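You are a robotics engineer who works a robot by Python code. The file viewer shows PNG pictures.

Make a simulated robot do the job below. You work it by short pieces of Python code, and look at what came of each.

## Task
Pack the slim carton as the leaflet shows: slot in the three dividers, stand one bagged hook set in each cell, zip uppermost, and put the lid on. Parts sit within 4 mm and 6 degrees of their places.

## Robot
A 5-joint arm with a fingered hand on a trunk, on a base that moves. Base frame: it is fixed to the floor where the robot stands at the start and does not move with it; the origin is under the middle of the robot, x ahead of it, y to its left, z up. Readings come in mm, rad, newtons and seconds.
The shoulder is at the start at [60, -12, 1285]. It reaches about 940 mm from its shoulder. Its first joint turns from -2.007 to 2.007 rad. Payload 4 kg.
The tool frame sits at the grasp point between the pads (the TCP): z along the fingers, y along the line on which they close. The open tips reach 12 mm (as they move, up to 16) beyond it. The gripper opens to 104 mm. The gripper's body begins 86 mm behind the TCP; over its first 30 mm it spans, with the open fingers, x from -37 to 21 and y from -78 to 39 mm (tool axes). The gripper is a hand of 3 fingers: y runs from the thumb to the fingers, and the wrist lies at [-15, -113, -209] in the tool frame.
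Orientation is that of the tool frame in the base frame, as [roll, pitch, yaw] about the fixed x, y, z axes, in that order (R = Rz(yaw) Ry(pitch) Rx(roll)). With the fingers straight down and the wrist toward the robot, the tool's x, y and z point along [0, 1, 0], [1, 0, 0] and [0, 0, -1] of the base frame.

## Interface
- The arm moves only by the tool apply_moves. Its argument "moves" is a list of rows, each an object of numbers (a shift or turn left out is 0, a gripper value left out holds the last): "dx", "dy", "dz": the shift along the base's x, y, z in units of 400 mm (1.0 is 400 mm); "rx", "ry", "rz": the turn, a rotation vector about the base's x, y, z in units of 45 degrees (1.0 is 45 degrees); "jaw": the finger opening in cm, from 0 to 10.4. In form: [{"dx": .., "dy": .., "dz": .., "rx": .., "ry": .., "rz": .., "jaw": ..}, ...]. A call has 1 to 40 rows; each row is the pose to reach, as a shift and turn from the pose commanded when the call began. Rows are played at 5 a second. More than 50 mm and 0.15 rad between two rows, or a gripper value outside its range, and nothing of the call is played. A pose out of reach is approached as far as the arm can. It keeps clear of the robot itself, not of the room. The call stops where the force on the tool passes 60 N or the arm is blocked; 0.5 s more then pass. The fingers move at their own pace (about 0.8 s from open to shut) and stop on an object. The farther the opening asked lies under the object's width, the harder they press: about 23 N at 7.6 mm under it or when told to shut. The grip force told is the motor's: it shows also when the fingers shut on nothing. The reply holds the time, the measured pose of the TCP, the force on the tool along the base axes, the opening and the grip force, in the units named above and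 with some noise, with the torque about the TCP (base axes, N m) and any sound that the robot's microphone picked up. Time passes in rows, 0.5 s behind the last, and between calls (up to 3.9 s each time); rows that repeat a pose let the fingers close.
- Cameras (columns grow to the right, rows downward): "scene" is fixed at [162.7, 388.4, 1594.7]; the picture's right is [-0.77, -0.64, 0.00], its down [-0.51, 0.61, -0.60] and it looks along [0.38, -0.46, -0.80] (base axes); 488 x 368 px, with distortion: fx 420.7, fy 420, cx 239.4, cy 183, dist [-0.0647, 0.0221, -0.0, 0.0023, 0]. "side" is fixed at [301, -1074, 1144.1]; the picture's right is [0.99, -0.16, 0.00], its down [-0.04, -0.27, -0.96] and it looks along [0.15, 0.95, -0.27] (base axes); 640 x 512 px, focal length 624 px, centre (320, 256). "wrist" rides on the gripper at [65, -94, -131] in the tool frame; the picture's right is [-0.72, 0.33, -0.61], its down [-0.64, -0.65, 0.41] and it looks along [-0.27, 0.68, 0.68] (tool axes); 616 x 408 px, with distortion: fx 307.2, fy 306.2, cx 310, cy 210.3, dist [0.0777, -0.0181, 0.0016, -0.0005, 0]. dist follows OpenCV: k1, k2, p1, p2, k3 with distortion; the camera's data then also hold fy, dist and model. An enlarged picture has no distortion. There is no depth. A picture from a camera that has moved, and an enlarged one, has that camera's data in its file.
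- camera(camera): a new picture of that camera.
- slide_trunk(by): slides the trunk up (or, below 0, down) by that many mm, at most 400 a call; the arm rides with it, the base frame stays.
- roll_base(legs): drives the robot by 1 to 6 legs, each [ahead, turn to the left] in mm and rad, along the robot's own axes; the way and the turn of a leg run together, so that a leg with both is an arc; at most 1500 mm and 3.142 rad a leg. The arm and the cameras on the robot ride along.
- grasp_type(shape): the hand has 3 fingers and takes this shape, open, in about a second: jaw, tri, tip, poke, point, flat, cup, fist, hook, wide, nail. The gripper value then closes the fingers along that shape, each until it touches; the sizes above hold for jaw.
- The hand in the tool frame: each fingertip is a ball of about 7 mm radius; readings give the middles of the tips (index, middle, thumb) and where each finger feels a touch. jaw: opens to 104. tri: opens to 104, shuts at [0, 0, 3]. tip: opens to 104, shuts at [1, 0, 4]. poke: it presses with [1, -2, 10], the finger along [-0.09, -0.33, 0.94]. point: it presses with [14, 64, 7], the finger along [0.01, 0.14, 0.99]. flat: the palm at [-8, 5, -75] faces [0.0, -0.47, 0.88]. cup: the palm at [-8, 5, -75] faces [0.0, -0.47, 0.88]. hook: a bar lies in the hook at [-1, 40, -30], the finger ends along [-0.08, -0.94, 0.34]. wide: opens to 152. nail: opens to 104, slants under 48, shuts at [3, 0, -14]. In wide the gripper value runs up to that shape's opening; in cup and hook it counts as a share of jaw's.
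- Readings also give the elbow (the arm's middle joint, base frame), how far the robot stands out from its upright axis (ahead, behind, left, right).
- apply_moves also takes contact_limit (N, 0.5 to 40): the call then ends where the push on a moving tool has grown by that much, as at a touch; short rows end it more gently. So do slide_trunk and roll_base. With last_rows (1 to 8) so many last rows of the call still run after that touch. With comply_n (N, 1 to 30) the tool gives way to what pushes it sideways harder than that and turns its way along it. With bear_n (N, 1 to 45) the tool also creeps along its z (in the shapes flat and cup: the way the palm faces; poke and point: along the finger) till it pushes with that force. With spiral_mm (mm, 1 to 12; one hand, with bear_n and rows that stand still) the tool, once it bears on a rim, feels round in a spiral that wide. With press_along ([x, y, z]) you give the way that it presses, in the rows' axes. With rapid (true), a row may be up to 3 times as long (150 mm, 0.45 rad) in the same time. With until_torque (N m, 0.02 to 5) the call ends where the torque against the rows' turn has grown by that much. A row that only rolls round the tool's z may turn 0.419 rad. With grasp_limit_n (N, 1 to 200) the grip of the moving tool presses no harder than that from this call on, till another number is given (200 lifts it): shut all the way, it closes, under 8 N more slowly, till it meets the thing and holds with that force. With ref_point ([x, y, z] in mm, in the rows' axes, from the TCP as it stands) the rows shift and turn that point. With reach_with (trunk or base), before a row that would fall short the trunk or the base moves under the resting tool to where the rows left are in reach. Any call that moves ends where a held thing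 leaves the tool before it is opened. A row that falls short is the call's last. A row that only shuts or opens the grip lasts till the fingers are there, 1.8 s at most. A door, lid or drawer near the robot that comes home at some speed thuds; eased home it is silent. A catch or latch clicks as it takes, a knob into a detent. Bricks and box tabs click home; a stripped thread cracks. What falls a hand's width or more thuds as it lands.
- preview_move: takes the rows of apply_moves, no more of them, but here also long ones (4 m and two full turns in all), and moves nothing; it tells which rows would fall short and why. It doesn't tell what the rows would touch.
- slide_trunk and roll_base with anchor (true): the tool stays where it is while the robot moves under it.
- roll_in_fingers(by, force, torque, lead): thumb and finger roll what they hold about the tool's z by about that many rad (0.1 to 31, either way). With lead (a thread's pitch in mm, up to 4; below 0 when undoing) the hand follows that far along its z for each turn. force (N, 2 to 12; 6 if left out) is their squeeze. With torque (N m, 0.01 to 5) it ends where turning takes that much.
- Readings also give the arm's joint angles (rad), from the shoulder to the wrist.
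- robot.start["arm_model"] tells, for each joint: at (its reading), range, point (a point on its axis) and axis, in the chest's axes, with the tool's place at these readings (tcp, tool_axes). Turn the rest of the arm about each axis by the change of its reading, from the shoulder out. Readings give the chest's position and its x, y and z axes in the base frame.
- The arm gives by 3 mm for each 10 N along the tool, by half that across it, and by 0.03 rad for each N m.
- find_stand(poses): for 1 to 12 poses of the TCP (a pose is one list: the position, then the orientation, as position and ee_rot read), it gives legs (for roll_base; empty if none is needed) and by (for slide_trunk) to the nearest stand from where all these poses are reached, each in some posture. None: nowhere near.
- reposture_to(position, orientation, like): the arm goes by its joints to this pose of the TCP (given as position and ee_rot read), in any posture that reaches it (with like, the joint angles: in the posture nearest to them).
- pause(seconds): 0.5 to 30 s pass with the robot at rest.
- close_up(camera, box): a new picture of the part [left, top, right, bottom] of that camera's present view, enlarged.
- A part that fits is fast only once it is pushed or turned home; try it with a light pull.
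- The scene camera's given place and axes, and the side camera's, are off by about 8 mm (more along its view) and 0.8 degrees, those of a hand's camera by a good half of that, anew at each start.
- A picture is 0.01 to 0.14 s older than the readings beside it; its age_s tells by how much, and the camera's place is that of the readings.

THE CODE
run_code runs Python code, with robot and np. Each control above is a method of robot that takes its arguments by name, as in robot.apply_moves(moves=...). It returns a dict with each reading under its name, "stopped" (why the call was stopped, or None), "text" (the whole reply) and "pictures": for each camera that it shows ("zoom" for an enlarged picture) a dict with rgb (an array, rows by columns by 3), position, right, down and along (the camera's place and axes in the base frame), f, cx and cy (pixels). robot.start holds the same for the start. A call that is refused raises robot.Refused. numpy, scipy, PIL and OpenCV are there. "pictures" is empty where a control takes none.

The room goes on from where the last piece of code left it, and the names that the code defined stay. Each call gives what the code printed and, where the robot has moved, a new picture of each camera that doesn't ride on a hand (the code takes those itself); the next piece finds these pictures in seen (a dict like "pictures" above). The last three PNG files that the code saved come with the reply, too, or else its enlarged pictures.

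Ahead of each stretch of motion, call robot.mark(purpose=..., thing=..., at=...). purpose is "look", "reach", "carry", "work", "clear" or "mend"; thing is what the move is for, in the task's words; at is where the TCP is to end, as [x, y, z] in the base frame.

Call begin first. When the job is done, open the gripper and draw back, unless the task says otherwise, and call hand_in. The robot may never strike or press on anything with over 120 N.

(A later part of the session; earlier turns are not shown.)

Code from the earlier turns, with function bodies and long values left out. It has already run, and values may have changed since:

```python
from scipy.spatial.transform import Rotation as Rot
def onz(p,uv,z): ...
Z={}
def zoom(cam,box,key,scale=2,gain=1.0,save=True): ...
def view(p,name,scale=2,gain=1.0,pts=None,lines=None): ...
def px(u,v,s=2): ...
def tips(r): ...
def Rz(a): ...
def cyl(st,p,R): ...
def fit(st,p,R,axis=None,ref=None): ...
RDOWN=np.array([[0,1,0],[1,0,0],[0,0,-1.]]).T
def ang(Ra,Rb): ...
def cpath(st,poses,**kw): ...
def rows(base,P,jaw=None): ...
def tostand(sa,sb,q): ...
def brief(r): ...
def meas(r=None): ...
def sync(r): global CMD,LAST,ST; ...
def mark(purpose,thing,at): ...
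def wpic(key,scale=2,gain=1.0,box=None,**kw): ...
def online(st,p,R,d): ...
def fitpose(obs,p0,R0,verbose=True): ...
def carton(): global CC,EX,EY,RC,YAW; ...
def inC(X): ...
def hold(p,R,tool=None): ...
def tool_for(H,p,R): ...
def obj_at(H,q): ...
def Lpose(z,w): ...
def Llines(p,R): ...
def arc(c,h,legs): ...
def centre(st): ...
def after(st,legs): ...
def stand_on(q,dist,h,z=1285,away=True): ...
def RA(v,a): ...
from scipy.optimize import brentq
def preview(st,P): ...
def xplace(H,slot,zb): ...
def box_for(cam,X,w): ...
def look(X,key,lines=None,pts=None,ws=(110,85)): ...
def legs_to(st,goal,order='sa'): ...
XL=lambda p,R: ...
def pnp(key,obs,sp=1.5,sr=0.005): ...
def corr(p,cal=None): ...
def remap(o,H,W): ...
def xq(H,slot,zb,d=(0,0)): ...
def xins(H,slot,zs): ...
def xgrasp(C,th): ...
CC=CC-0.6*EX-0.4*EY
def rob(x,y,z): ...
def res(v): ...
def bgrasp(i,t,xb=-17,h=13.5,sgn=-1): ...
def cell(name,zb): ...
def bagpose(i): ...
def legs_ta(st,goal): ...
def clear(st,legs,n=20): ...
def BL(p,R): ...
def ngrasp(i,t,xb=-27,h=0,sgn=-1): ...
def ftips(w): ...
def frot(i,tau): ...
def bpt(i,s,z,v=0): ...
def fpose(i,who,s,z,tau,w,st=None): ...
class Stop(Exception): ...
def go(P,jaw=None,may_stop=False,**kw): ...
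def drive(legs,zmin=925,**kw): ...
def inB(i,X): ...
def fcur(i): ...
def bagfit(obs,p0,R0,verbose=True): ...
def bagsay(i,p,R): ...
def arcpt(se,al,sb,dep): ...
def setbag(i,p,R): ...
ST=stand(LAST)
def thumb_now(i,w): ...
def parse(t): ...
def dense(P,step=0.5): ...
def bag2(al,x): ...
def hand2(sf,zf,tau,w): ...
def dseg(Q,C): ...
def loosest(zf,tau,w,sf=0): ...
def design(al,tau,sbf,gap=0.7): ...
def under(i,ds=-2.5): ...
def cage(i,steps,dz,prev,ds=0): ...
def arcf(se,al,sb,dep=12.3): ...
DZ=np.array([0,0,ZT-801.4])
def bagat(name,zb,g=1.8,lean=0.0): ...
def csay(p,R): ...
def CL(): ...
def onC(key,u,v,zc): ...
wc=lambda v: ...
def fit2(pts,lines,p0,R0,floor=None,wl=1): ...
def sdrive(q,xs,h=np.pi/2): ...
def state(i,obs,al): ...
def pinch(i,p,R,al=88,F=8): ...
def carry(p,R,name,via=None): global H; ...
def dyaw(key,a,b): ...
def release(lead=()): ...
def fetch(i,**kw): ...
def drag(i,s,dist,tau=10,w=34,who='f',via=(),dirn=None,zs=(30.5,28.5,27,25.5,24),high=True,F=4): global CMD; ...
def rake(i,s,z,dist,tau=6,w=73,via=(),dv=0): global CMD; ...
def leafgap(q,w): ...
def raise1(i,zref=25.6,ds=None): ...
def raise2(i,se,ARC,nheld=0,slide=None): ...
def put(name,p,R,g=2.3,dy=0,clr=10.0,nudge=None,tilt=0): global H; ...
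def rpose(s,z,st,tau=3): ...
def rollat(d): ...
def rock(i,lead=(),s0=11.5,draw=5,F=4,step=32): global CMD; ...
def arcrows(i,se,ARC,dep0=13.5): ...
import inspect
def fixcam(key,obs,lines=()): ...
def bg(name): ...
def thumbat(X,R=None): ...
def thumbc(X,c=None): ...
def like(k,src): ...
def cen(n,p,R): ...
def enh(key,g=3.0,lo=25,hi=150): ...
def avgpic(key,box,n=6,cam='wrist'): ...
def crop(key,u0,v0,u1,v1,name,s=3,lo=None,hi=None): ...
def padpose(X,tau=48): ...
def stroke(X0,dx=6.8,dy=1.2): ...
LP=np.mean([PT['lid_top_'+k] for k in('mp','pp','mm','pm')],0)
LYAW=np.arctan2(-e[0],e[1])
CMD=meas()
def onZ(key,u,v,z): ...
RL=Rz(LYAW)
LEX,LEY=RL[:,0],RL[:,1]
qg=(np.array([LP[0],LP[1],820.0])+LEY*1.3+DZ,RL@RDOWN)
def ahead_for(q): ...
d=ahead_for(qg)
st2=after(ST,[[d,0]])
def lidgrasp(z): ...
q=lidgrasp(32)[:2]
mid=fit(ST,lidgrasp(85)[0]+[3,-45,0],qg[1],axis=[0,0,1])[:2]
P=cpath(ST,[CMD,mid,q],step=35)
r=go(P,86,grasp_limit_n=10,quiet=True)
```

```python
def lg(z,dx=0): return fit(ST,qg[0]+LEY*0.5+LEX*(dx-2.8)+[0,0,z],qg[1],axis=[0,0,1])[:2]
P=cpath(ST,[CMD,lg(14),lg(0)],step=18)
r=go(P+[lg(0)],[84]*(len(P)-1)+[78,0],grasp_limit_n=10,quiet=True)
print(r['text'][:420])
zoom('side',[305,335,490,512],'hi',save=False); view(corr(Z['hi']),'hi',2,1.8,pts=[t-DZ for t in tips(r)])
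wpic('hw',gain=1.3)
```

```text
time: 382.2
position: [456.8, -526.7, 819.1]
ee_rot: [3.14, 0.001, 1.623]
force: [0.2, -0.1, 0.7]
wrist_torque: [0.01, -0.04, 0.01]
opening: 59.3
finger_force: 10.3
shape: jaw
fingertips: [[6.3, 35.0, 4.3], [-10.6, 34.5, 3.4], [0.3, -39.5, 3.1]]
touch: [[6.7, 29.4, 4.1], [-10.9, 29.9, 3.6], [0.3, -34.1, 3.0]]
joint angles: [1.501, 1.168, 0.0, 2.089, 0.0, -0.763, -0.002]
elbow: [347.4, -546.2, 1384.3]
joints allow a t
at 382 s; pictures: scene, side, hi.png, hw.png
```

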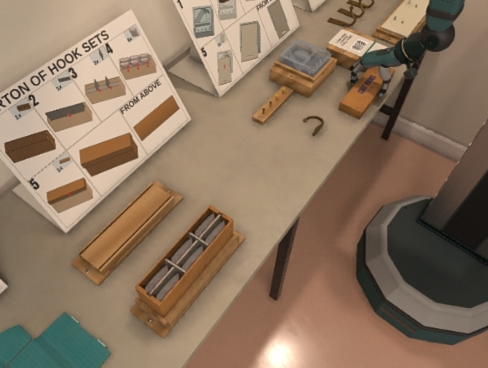

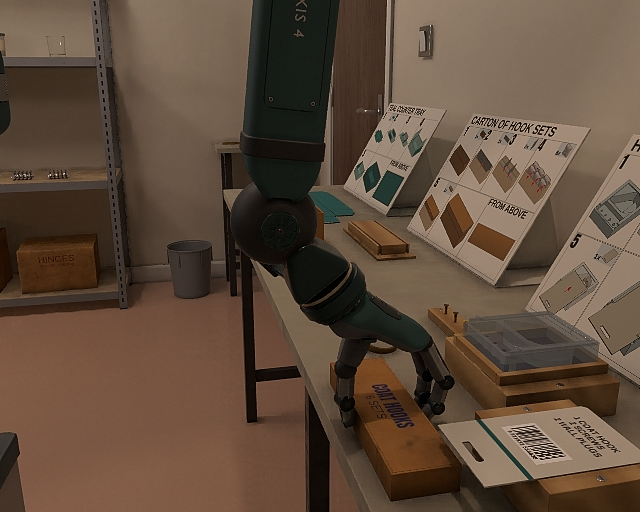

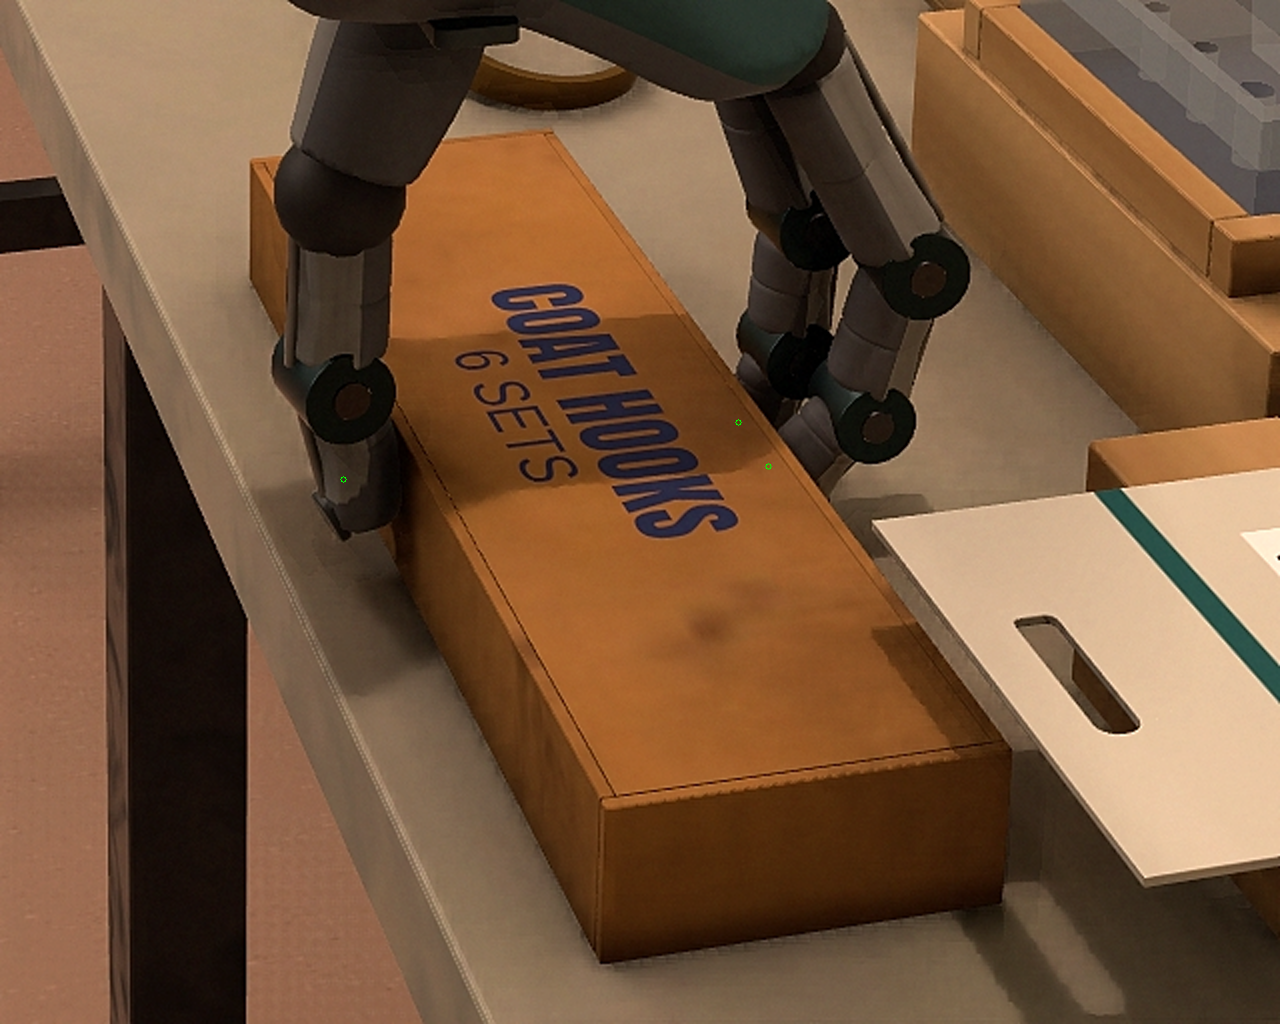

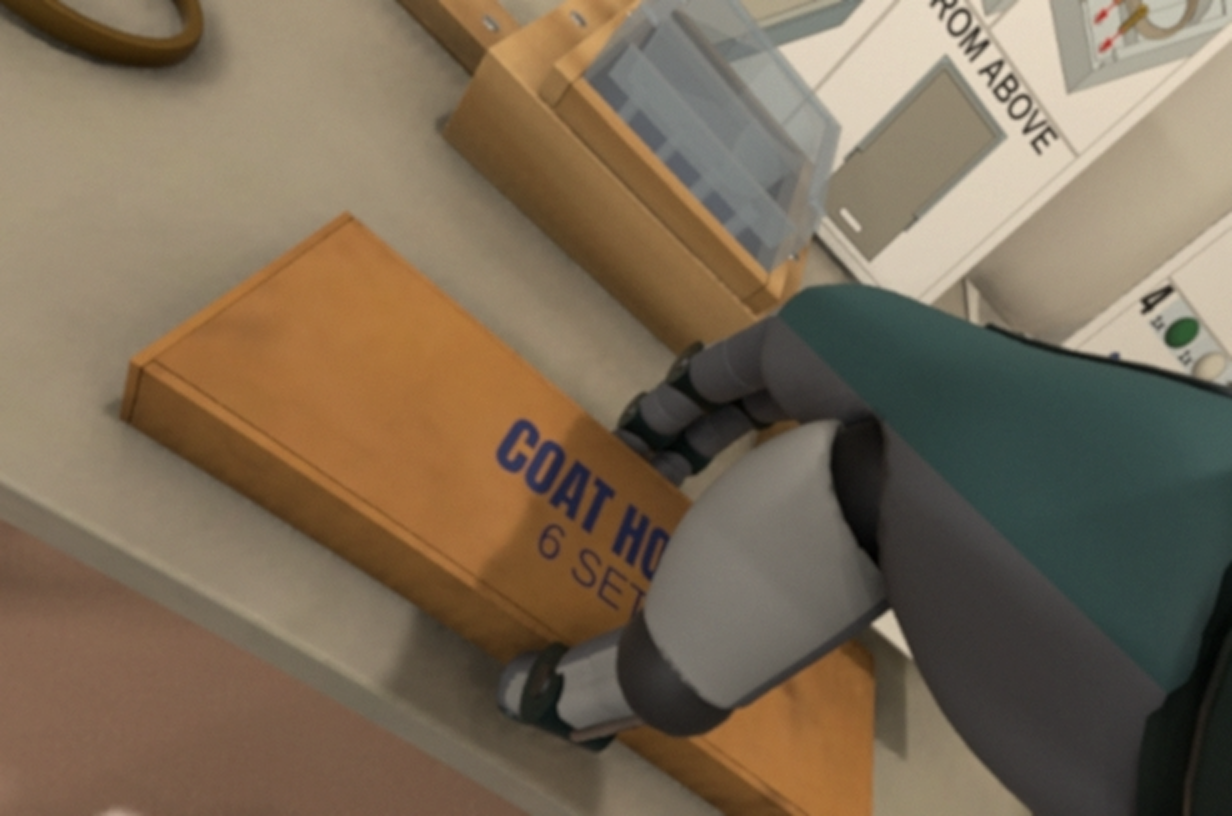

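```python
LW,LL,LH=31.8,109.0,26.0
LPT={'t'+n:(sx*LW,sy*LL,0) for n,sx,sy in (('mp',-1,1),('pp',1,1),('mm',-1,-1),('pm',1,-1))}
LPT.update({'b'+k[1:]:(v[0],v[1],-LH) for k,v in list(LPT.items())})
def lidfit(obs,p0,R0): return fitpose([(LPT[k],c,u,v) for k,c,u,v in obs],p0,R0,True)[:2]
def LLN(p,R):
    g=lambda ks:[p+R@np.array(LPT[k]) for k in ks]
    return [g(['tmp','tpp','tpm','tmm','tmp']),g(['bmp','bpp','bpm','bmm','bmp'])]+[g(['t'+n,'b'+n]) for n in('mp','pp','mm','pm')]
pl,Rl=lidfit([('tmp','hi',249,160),('tpp','hi',551,129),('tmm','hi',602,798),('tpm','hi',1011,743),('bmm','hi',600,963),('bpm','hi',1002,903),('bmp','hi',250,280)],LP,RL)
print(pl.round(1),np.degrees(Rot.from_matrix(Rl).as_rotvec()).round(2))
H=hold(pl+DZ,Rl,meas()); print(H[0].round(1))
def lidat(z): return CC+[0,0,z]+DZ,RC
qp=tool_for(H,*lidat(LH+20)); d=ahead_for(qp); st2=after(ST,[[d,0]]); q1=tostand(st2,ST,qp)
print(d,clear(ST,[[d,0]]),q1[0].round(1),cyl(ST,*q1))
f=lambda dx,z:fit(ST,CMD[0]+LEX*dx+[0,0,z],CMD[1],axis=[0,0,1])[:2]
P=cpath(ST,[CMD,f(-3,5),f(-18,9),f(-28,20),f(-29,50),f(-20,90),q1],step=22)
for x in P:
    p_,R_=obj_at(H,x); print((p_+R_@LPT['tpm']-DZ).round(),(p_+R_@LPT['bmp']-DZ).round())
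preview(ST,P)
```

```text
resid [0.1 0.4 0.8 0.5 0.7 0.8 0.4]
[ 457.1 -532.3  830.4] [-0.55  0.02  3.8 ]
[-5.6 -0.  -9.2]
699.8148736831164 (63, 197) [ 442.1 -517.9  932.3] (array([   0.071,  309.241, 1141.134,    2.494,    0.014]), np.float64(-2.4228383689062725e-16))
[ 489. -640.  836.] [ 412. -427.  809.]
[ 475. -641.  840.] [ 398. -428.  812.]
[ 466. -642.  856.] [ 389. -428.  828.]
[ 466. -642.  876.] [ 389. -428.  848.]
[ 468. -642.  896.] [ 391. -428.  868.]
[ 473. -641.  914.] [ 396. -428.  887.]
[ 477. -639.  929.] [ 400. -426.  901.]
[ 480. -634.  938.] [ 402. -421.  911.]
[ 482. -630.  944.] [ 403. -417.  918.]
1 lead rows; every row is in reach
at 382 s; pictures: scene, side
```

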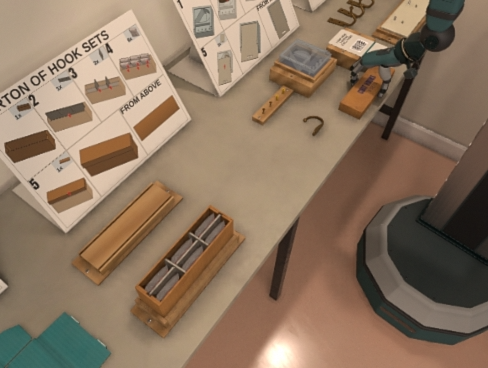

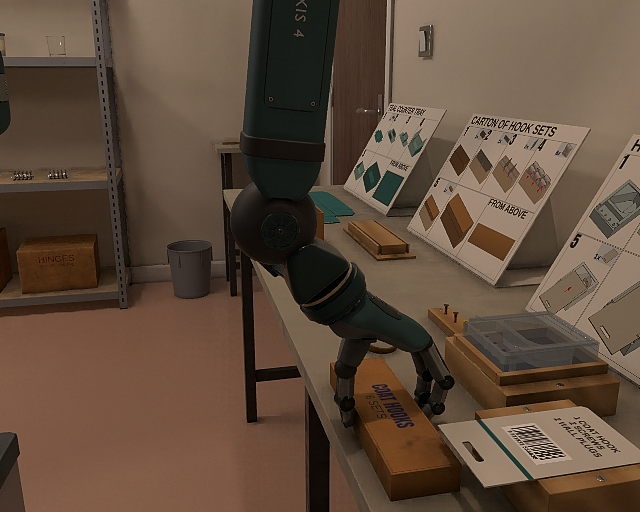

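```python
K=np.array([onZ('hi',*u,827.7) for u in((249,160),(551,129),(602,798),(1011,743))]); e=K[0]+K[1]-K[2]-K[3]
pl=K.mean(0)+[0,-0.8,0]; Rl=Rz(np.arctan2(-e[0],e[1])); print(pl.round(1),np.degrees(np.arctan2(-e[0],e[1])).round(2))
H=hold(pl+DZ,Rl,meas()); print(H[0].round(1))
qp=tool_for(H,*lidat(LH+22)); d=ahead_for(qp); st2=after(ST,[[d,0]]); q1=tostand(st2,ST,qp)
P=[f(-1,3),f(-6,6.5),f(-16,8.5)]+cpath(ST,[f(-16,8.5),f(-28,19),f(-30,50),f(-22,90),q1],step=25,v0=0.6)
mark('carry','lid',tool_for(H,*lidat(3))[0])
r=go(P,0,quiet=True); print(r['force'],r['opening'],r['touch'])
pl,Rl=obj_at(H,meas()); pl=pl-DZ
zoom('side',[270,240,460,392],'hi',save=False); view(corr(Z['hi']),'hi',2,1.8,lines=LLN(pl,Rl))
zoom('scene',box_for('scene',CC,135),'cc',save=False); view(corr(Z['cc']),'cc',2,1.3,lines=CL())
wpic('hw',gain=1.3,lines=LLN(pl,Rl))
```

```text
[ 458.4 -528.1  827.7] 4.17
[-1.4  1.6 -6.5]
[0.3, -0.6, -0.2] 57.5 [[5.5, 30.3, 4.3], [-11.3, 29.7, 4.6], [1.1, -34.7, 2.4]]
Traceback (most recent call last):
  File "code208", line 9, in <module>
    zoom('side',[270,240,460,392],'hi',save=False); view(corr(Z['hi']),'hi',2,1.8,lines=LLN(pl,Rl))
                                                    ~~~~^^^^^^^^^^^^^^^^^^^^^^^^^^^^^^^^^^^^^^^^^^^
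  File "code5", line 41, in view
    uv=(proj(p,P)+.5)*scale-.5
        ~~~~^^^^^
  File "code5", line 12, in proj
    uv,_=cv2.projectPoints(c.reshape(-1,1,3),np.zeros(3),np.zeros(3),K(p),d)
                                                                     ~^^^
TypeError: 'numpy.ndarray' object is not callable
at 385 s; pictures: scene, side, 641_zoom.png
```

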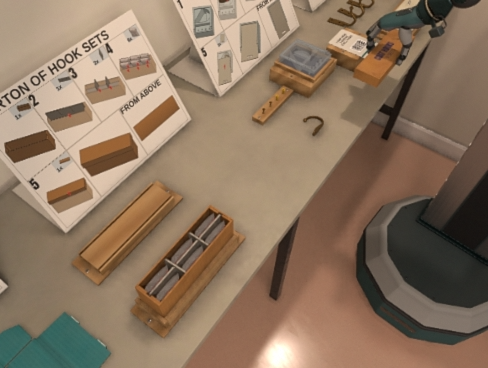

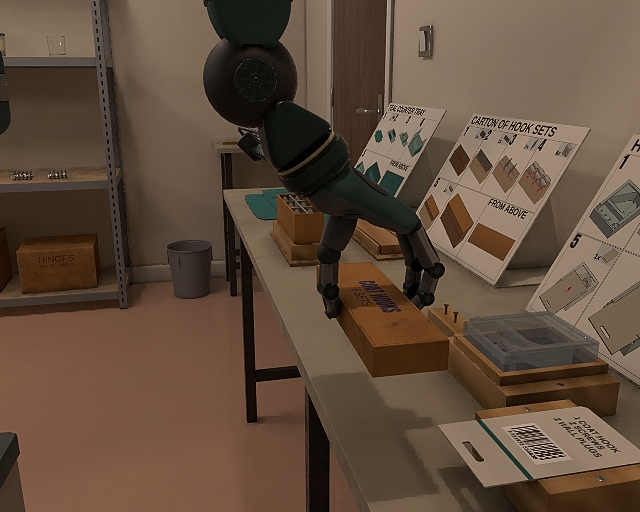

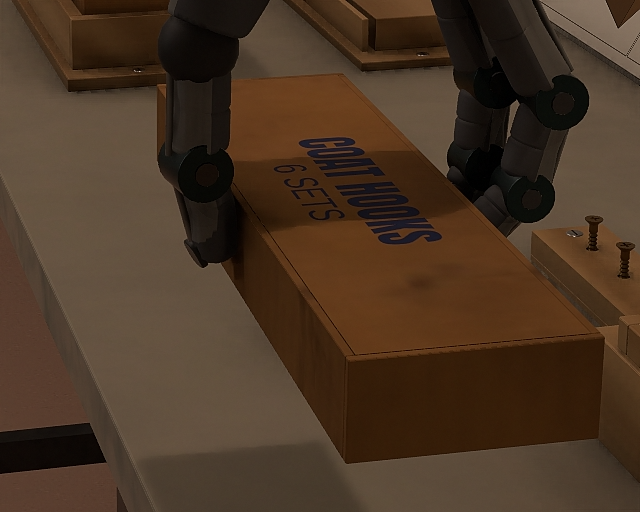

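```python
def K(p): return np.array([[p['f'],0,p['cx']],[0,p.get('fy',p['f']),p['cy']],[0,0,1.]])
view(corr(Z['hi']),'hi',2,1.8,lines=LLN(pl,Rl))
zoom('scene',box_for('scene',CC,135),'cc',save=False); view(corr(Z['cc']),'cc',2,1.3,lines=CL())
zoom('scene',[345,20,425,100],'hc',save=False); view(corr(Z['hc']),'hc',2,1.3,lines=LLN(pl,Rl))
```

```text
at 385 s; pictures: hi.png, cc.png, hc.png
```

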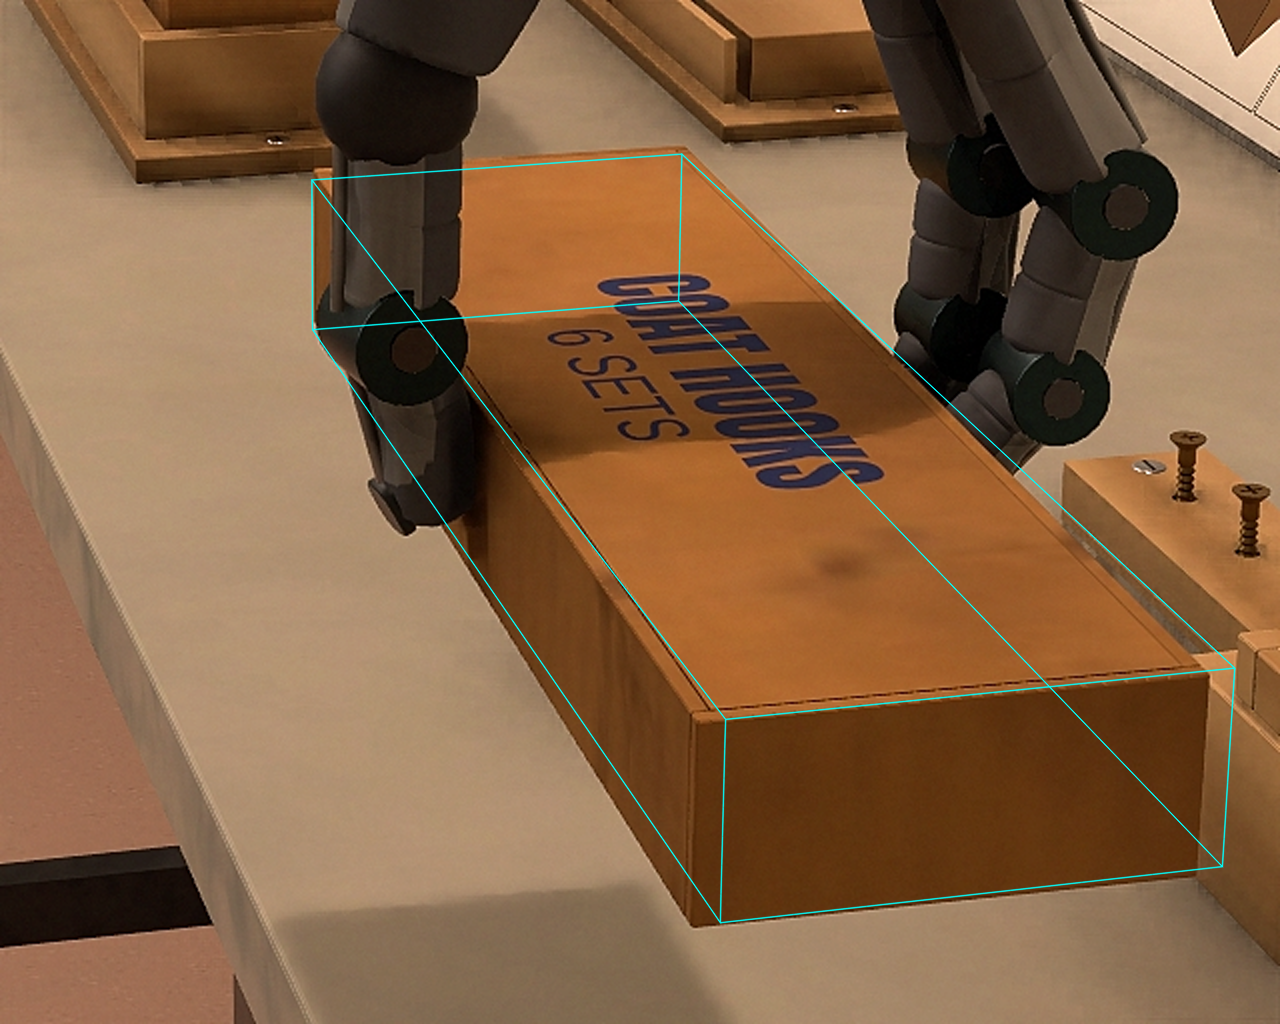

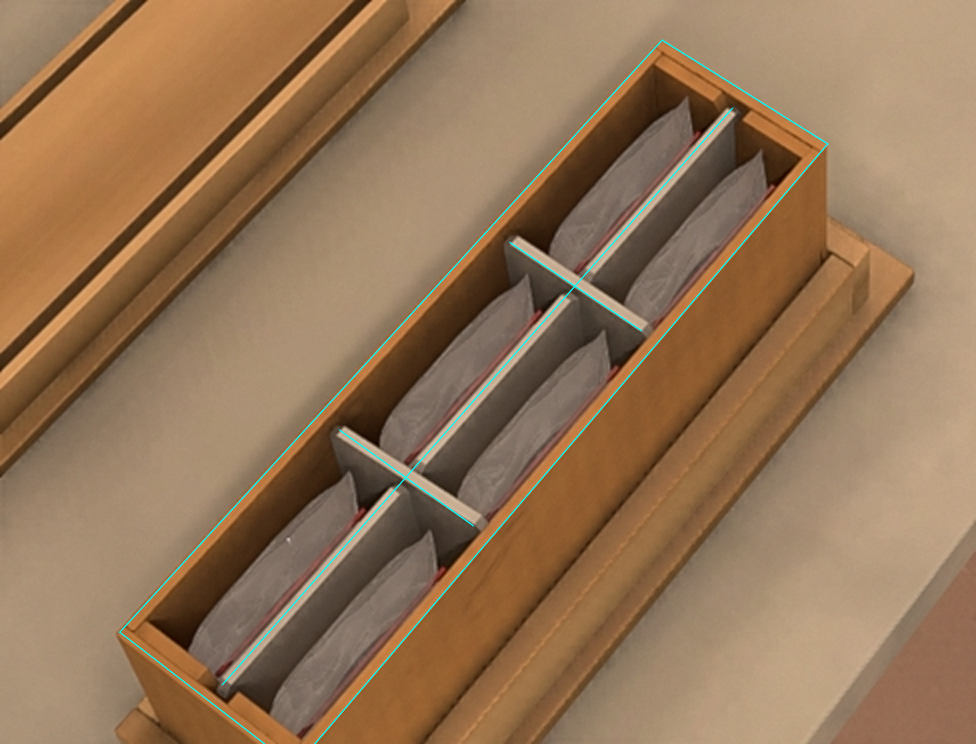

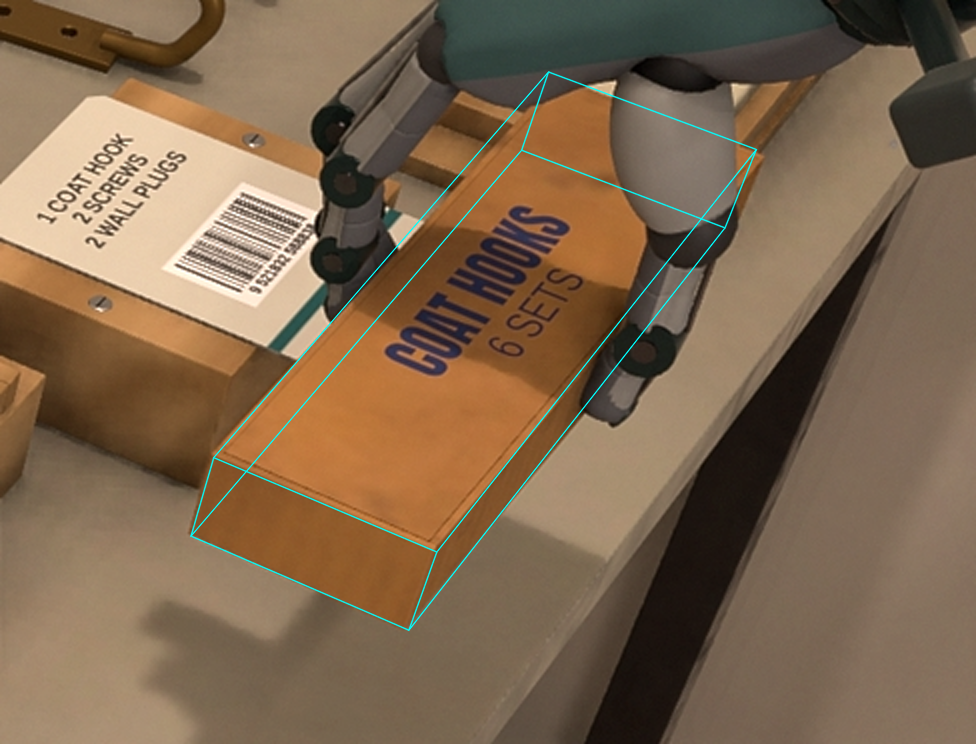

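```python
pl,Rl=lidfit([('tmp','hi',315,171),('tpp','hi',685,148),('tmm','hi',691,713),('tpm','hi',1211,672),('bmm','hi',690,927),('bpm','hi',1197,876),('tpp','hc',215,455),('tmp','hc',434,549),('bpp','hc',190,534),('bmp','hc',408,629),('tmm','hc',764,157)],pl,Rl)
print(pl.round(1),np.degrees(Rot.from_matrix(Rl).as_rotvec()).round(2))
H=hold(pl+DZ,Rl,meas()); print(H[0].round(1),np.degrees(Rot.from_matrix(RDOWN@H[1]).as_rotvec()).round(2), np.degrees(Rot.from_matrix(meas()[1]@CMD[1].T).as_rotvec()).round(2))
qp=tool_for(H,*lidat(LH+22)); d=ahead_for(qp); print(d,clear(ST,[[d,0]]))
```

```text
resid [0.5 0.3 1.  0.5 0.5 0.4 0.6 0.2 0.2 0.3 0.4]
[ 441.5 -528.2  945.8] [0.37 0.34 3.35]
[-0.9  0.1 -6.7] [0.43 0.42 0.25] [-0.   -0.    0.05]
700.7459698171788 (63, 197)
at 385 s; pictures: none, as the robot has not moved
```

```python
drive([[d,0]])
pl,Rl=obj_at(H,meas()); pl=pl-DZ; print(inC(pl).round(1),np.degrees(Rot.from_matrix(RC.T@Rl).as_rotvec()).round(2),'yaw given up',np.degrees(fit(ST,*qp,axis=[0,0,1])[2]).round(2),'drive left',round(ahead_for(qp),1))
look(CC+[0,0,15],'h',ws=(75,150))
wpic('hw',gain=1.3,box=[20,60,450,405])
```

```text
{'stopped': None, 'time': 388.8, 'position': [455.9, 176.4, 936.5], 'ee_rot': [3.139, 0.0, 1.616], 'force': [0.0, 0.3, 0.1], 'wrist_torque': [-0.03, 0.02, -0.04], 'opening': 57.1, 'finger_force': 9.9, 'fingertips': [[4.8, 33.6, 4.0], [-10.6, 34.5, 3.4], [0.0, -39.5, 3.1]], 'joint angles': [1.499, 0.782, 0.0, 2.349, 0.0, -0.639, 0.0], 'robot x, y, heading': [38.1, 82.1, 1.548], 'chest position': [36.4, 82.5, 1284.2]}
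   {'touch': [[4.8, 29.3, 3.7], [-10.8, 29.9, 4.3], [0.1, -33.8, 3.6]], 'stops so far': 1}
stand [  37.888  142.482 1284.182    1.546] [286.0, 286.0, 326.0, 487.0]
[ 1.  -0.7 47.8] [ 0.44  0.26 -1.4 ] yaw given up -0.7 drive left -5.1
at 389 s; pictures: scene, side, hi.png, hc.png, hw.png
```

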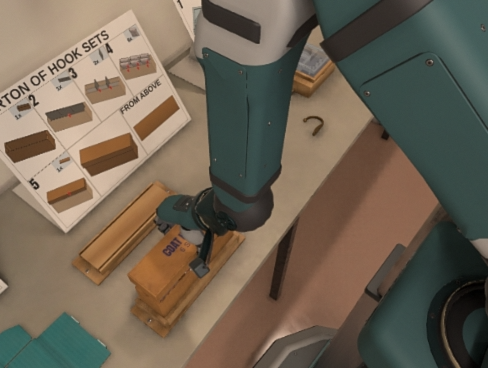

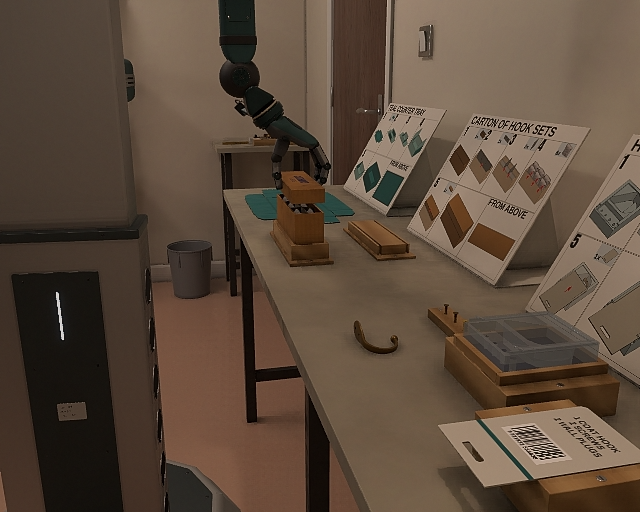

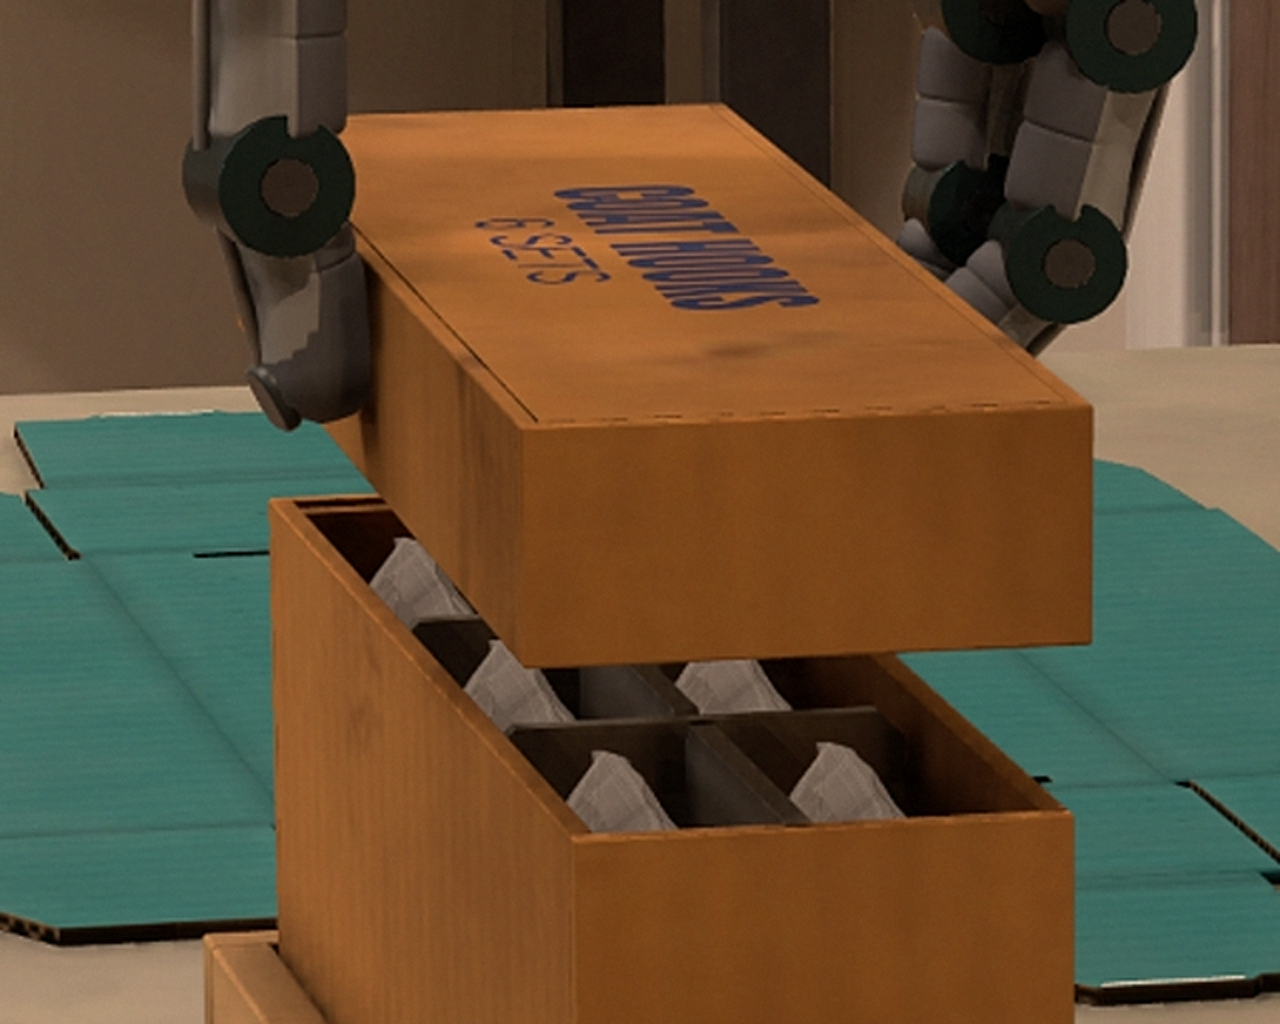

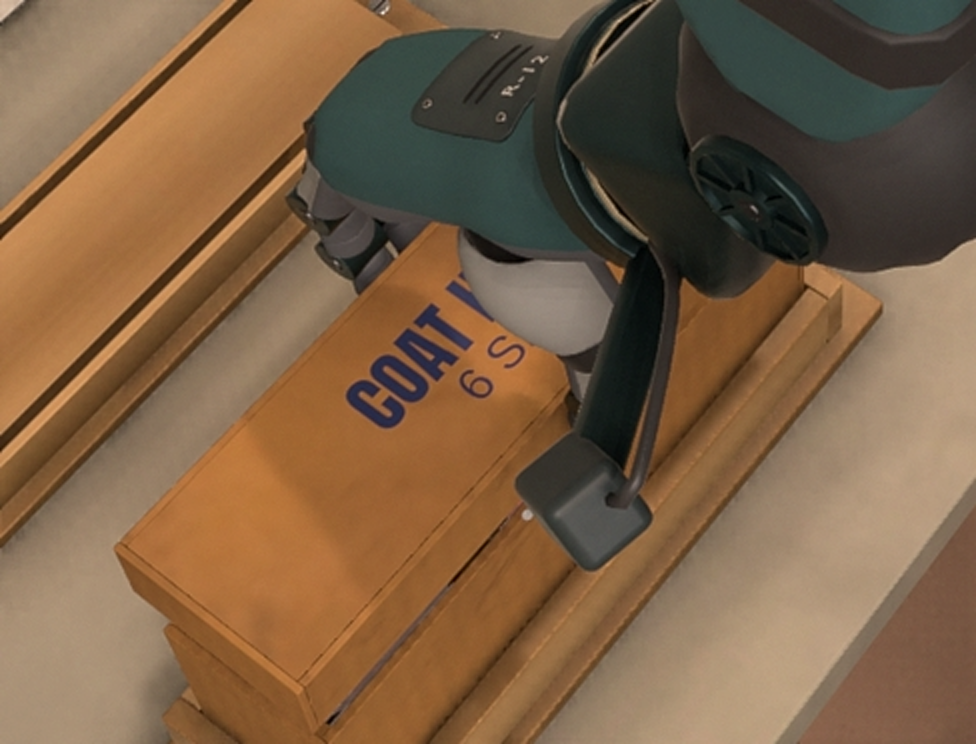

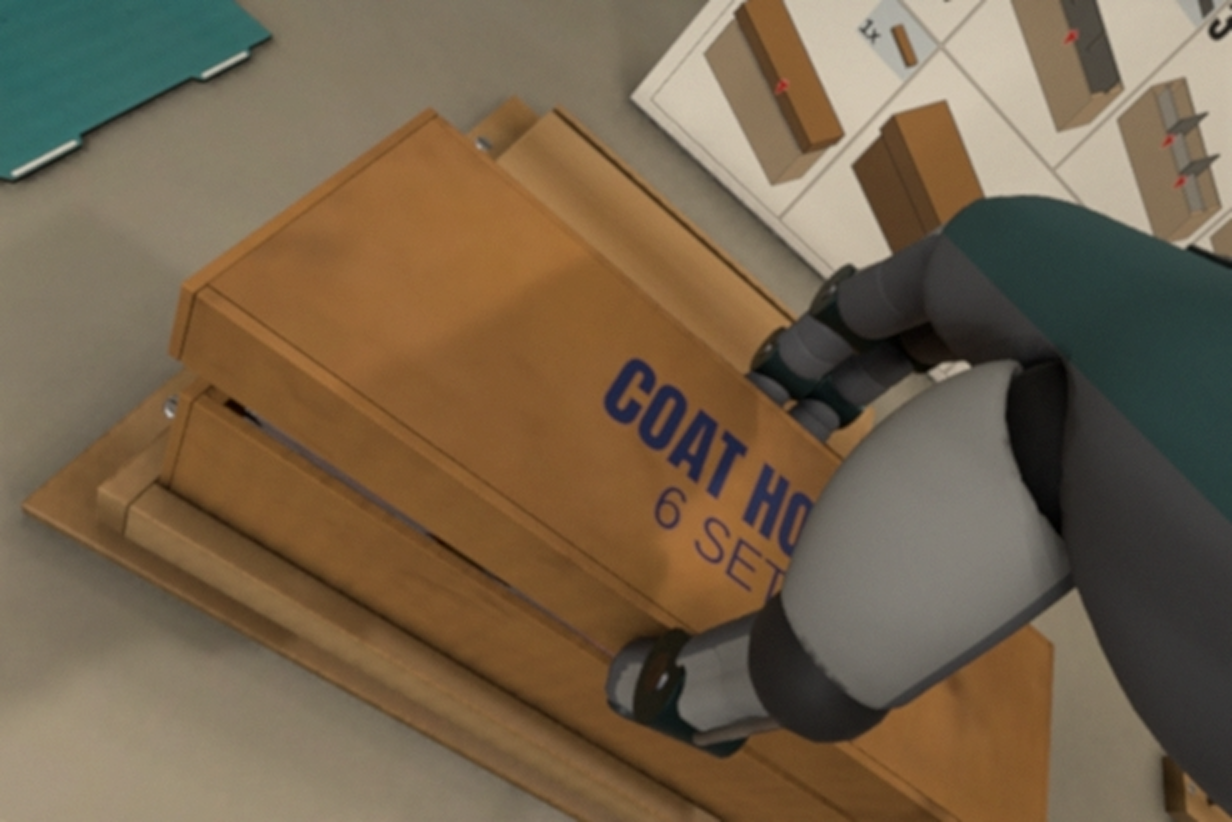

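```python
zoom('scene',box_for('scene',wc([0,105,15]),55),'c2',save=False); view(corr(Z['c2']),'c2',2,1.3)
ca,cb=28.1,105.15
pc,Rc=fitpose([((-ca,cb,0),'hi',270,499),((-ca,-cb,0),'hi',574,839),((ca,-cb,0),'hi',1074,812),((ca,cb,0),'cc',117,633),((ca,-cb,0),'cc',660,44),((-ca,-cb,0),'cc',826,147),((ca,cb,0),'hc',163,631)],CC,RC,True)[:2]
print('carton',inC(pc).round(1),np.degrees(Rot.from_matrix(RC.T@Rc).as_rotvec()).round(2))
pl,Rl=lidfit([('tpp','hi',722,103),('tmm','hi',523,428),('tpm','hi',1092,405),('bmm','hi',523,666),('bpm','hi',1092,642),('tpp','hc',115,547),('tmp','hc',301,688),('bpp','hc',132,591),('bmp','hc',314,733)],pl,Rl)
print('lid',inC(pl).round(1),np.degrees(Rot.from_matrix(RC.T@Rl).as_rotvec()).round(2))
view(corr(Z['hi']),'hi',2,1.8,lines=LLN(pl,Rl)+CL()[:1])
```

```text
resid [0.1 0.1 0.6 0.3 0.5 0.3 0.1]
carton [ 0.   0.9 -0. ] [ 0.06 -0.12 -0.03]
resid [0.3 0.1 0.5 0.3 0.  0.3 1.1 0.7 0.3]
lid [-1.2 -2.3 48.2] [ 0.64  0.35 -0.76]
at 389 s; pictures: c2.png, hi.png
```

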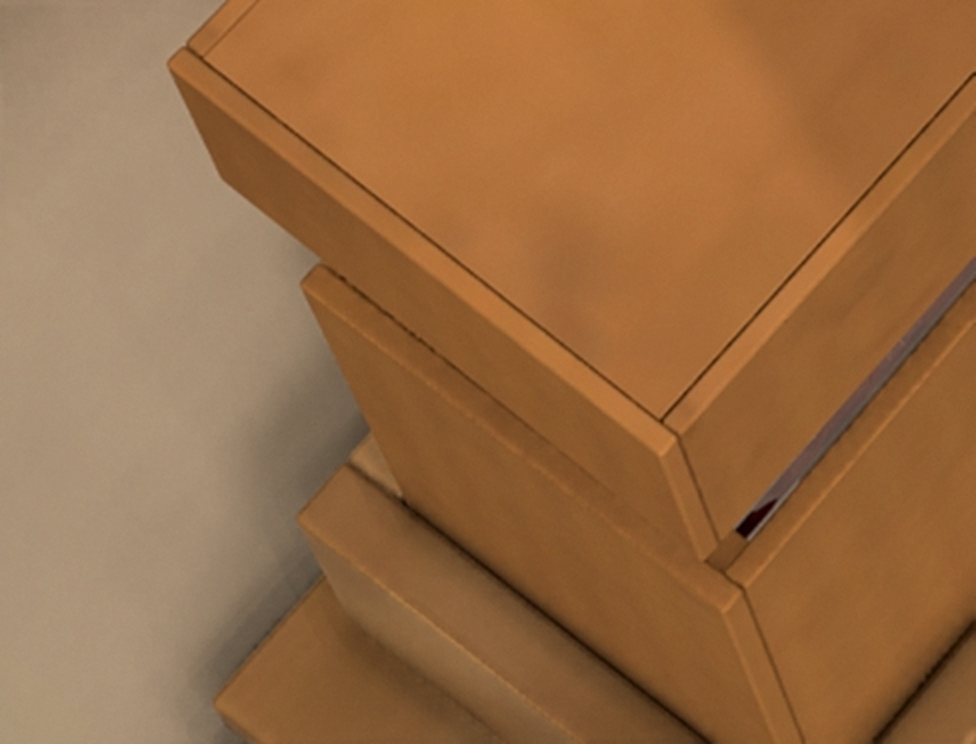

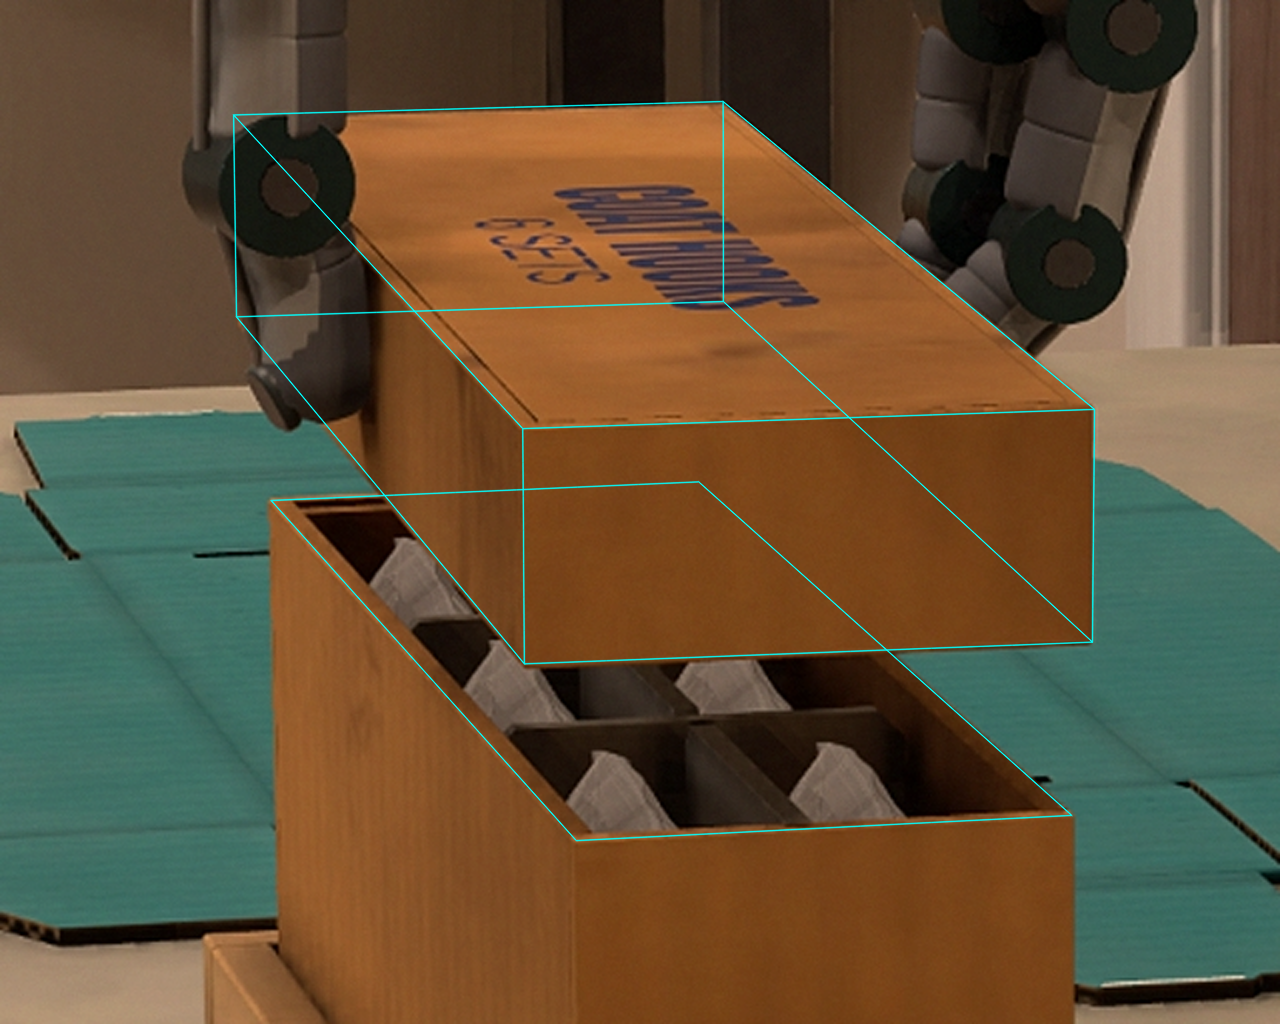

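```python
pc,Rc=fitpose([((-ca,cb,0),'hi',270,499),((-ca,-cb,0),'hi',574,839),((ca,-cb,0),'hi',1074,812),((ca,cb,0),'cc',117,633),((ca,-cb,0),'cc',660,44),((-ca,-cb,0),'cc',826,147),((ca,cb,0),'c2',300,286),((-ca,cb,0),'c2',725,612)],CC,RC,True)[:2]
print('carton',inC(pc).round(1),np.degrees(Rot.from_matrix(RC.T@Rc).as_rotvec()).round(2))
pl,Rl=lidfit([('tpp','hi',722,103),('tmm','hi',523,428),('tpm','hi',1092,405),('bmm','hi',523,666),('bpm','hi',1092,642),('tpp','c2',165,64),('tmp','c2',663,456),('bpp','c2',220,180),('bmp','c2',703,563)],pl,Rl)
print('lid',inC(pl).round(1),np.degrees(Rot.from_matrix(RC.T@Rl).as_rotvec()).round(2))
Rc0=Rz(np.arctan2(Rc[1,0],Rc[0,0]))
H=hold(pl+DZ,Rl,CMD)
def lidq(z,dx=0,dy=0,tx=0):
    c=pc+Rc0@[dx,dy,z-LH]+DZ; Rl_=Rc0@Rot.from_euler('x',tx,degrees=True).as_matrix()
    return fit(ST,*tool_for(H,c+Rl_@[0,0,LH],Rl_),axis=[0,0,1],ref=c)
for tx in (-.5,0,.3,.6): print(tx,np.degrees(lidq(LH+2,tx=tx)[2]).round(2))
view(corr(Z['c2']),'c2',2,1.3,lines=LLN(pl,Rl)+[[pc+Rc@np.array(v) for v in((ca,0,0),(ca,cb,0),(-ca,cb,0),(-ca,0,0))]])
```

```text
resid [0.1 0.1 0.6 0.4 0.5 0.3 0.3 0.2]
carton [-0.   1.  -0.1] [ 0.05 -0.13 -0.  ]
resid [0.2 0.2 0.3 0.2 0.2 0.1 0.  0.2 0.1]
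lid [-1.2 -1.5 47.9] [ 0.52  0.15 -0.73]
-0.5 1.12
0 0.37
0.3 -0.08
0.6 -0.53
at 389 s; pictures: c2.png
```

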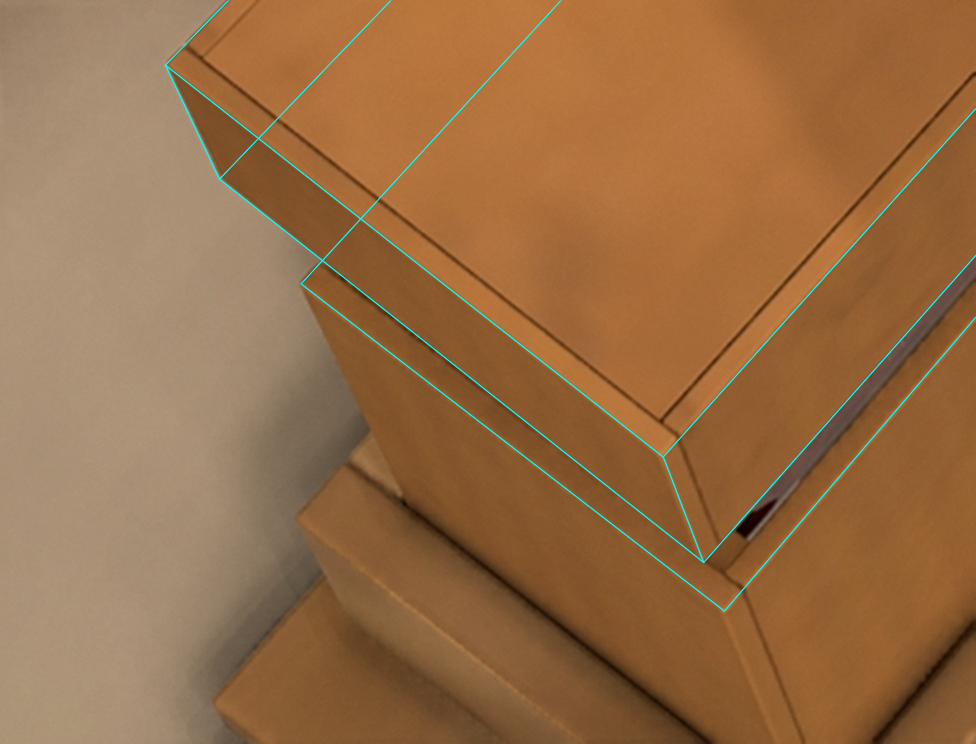

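```python
P=[lidq(LH+z,dx=x,dy=y,tx=.25)[:2] for z,x,y in ((19,-.6,-1.2),(13,0,-.2),(7.5,0,0),(4.3,0,0),(3.3,0,0))]
r=go(P,0,quiet=True); print(r['force'],r['opening'],np.array(r['position'])-CMD[0])
look(CC+[0,0,8],'h',ws=(72,0))
zoom('scene',box_for('scene',wc([0,105,5]),55),'c2',save=False); view(corr(Z['c2']),'c2',2,1.3)
```

```text
[-0.5, -0.6, 0.7] 57.1 [ 0.176 -0.195 -0.433]
at 390 s; pictures: scene, side, hi.png, c2.png
```

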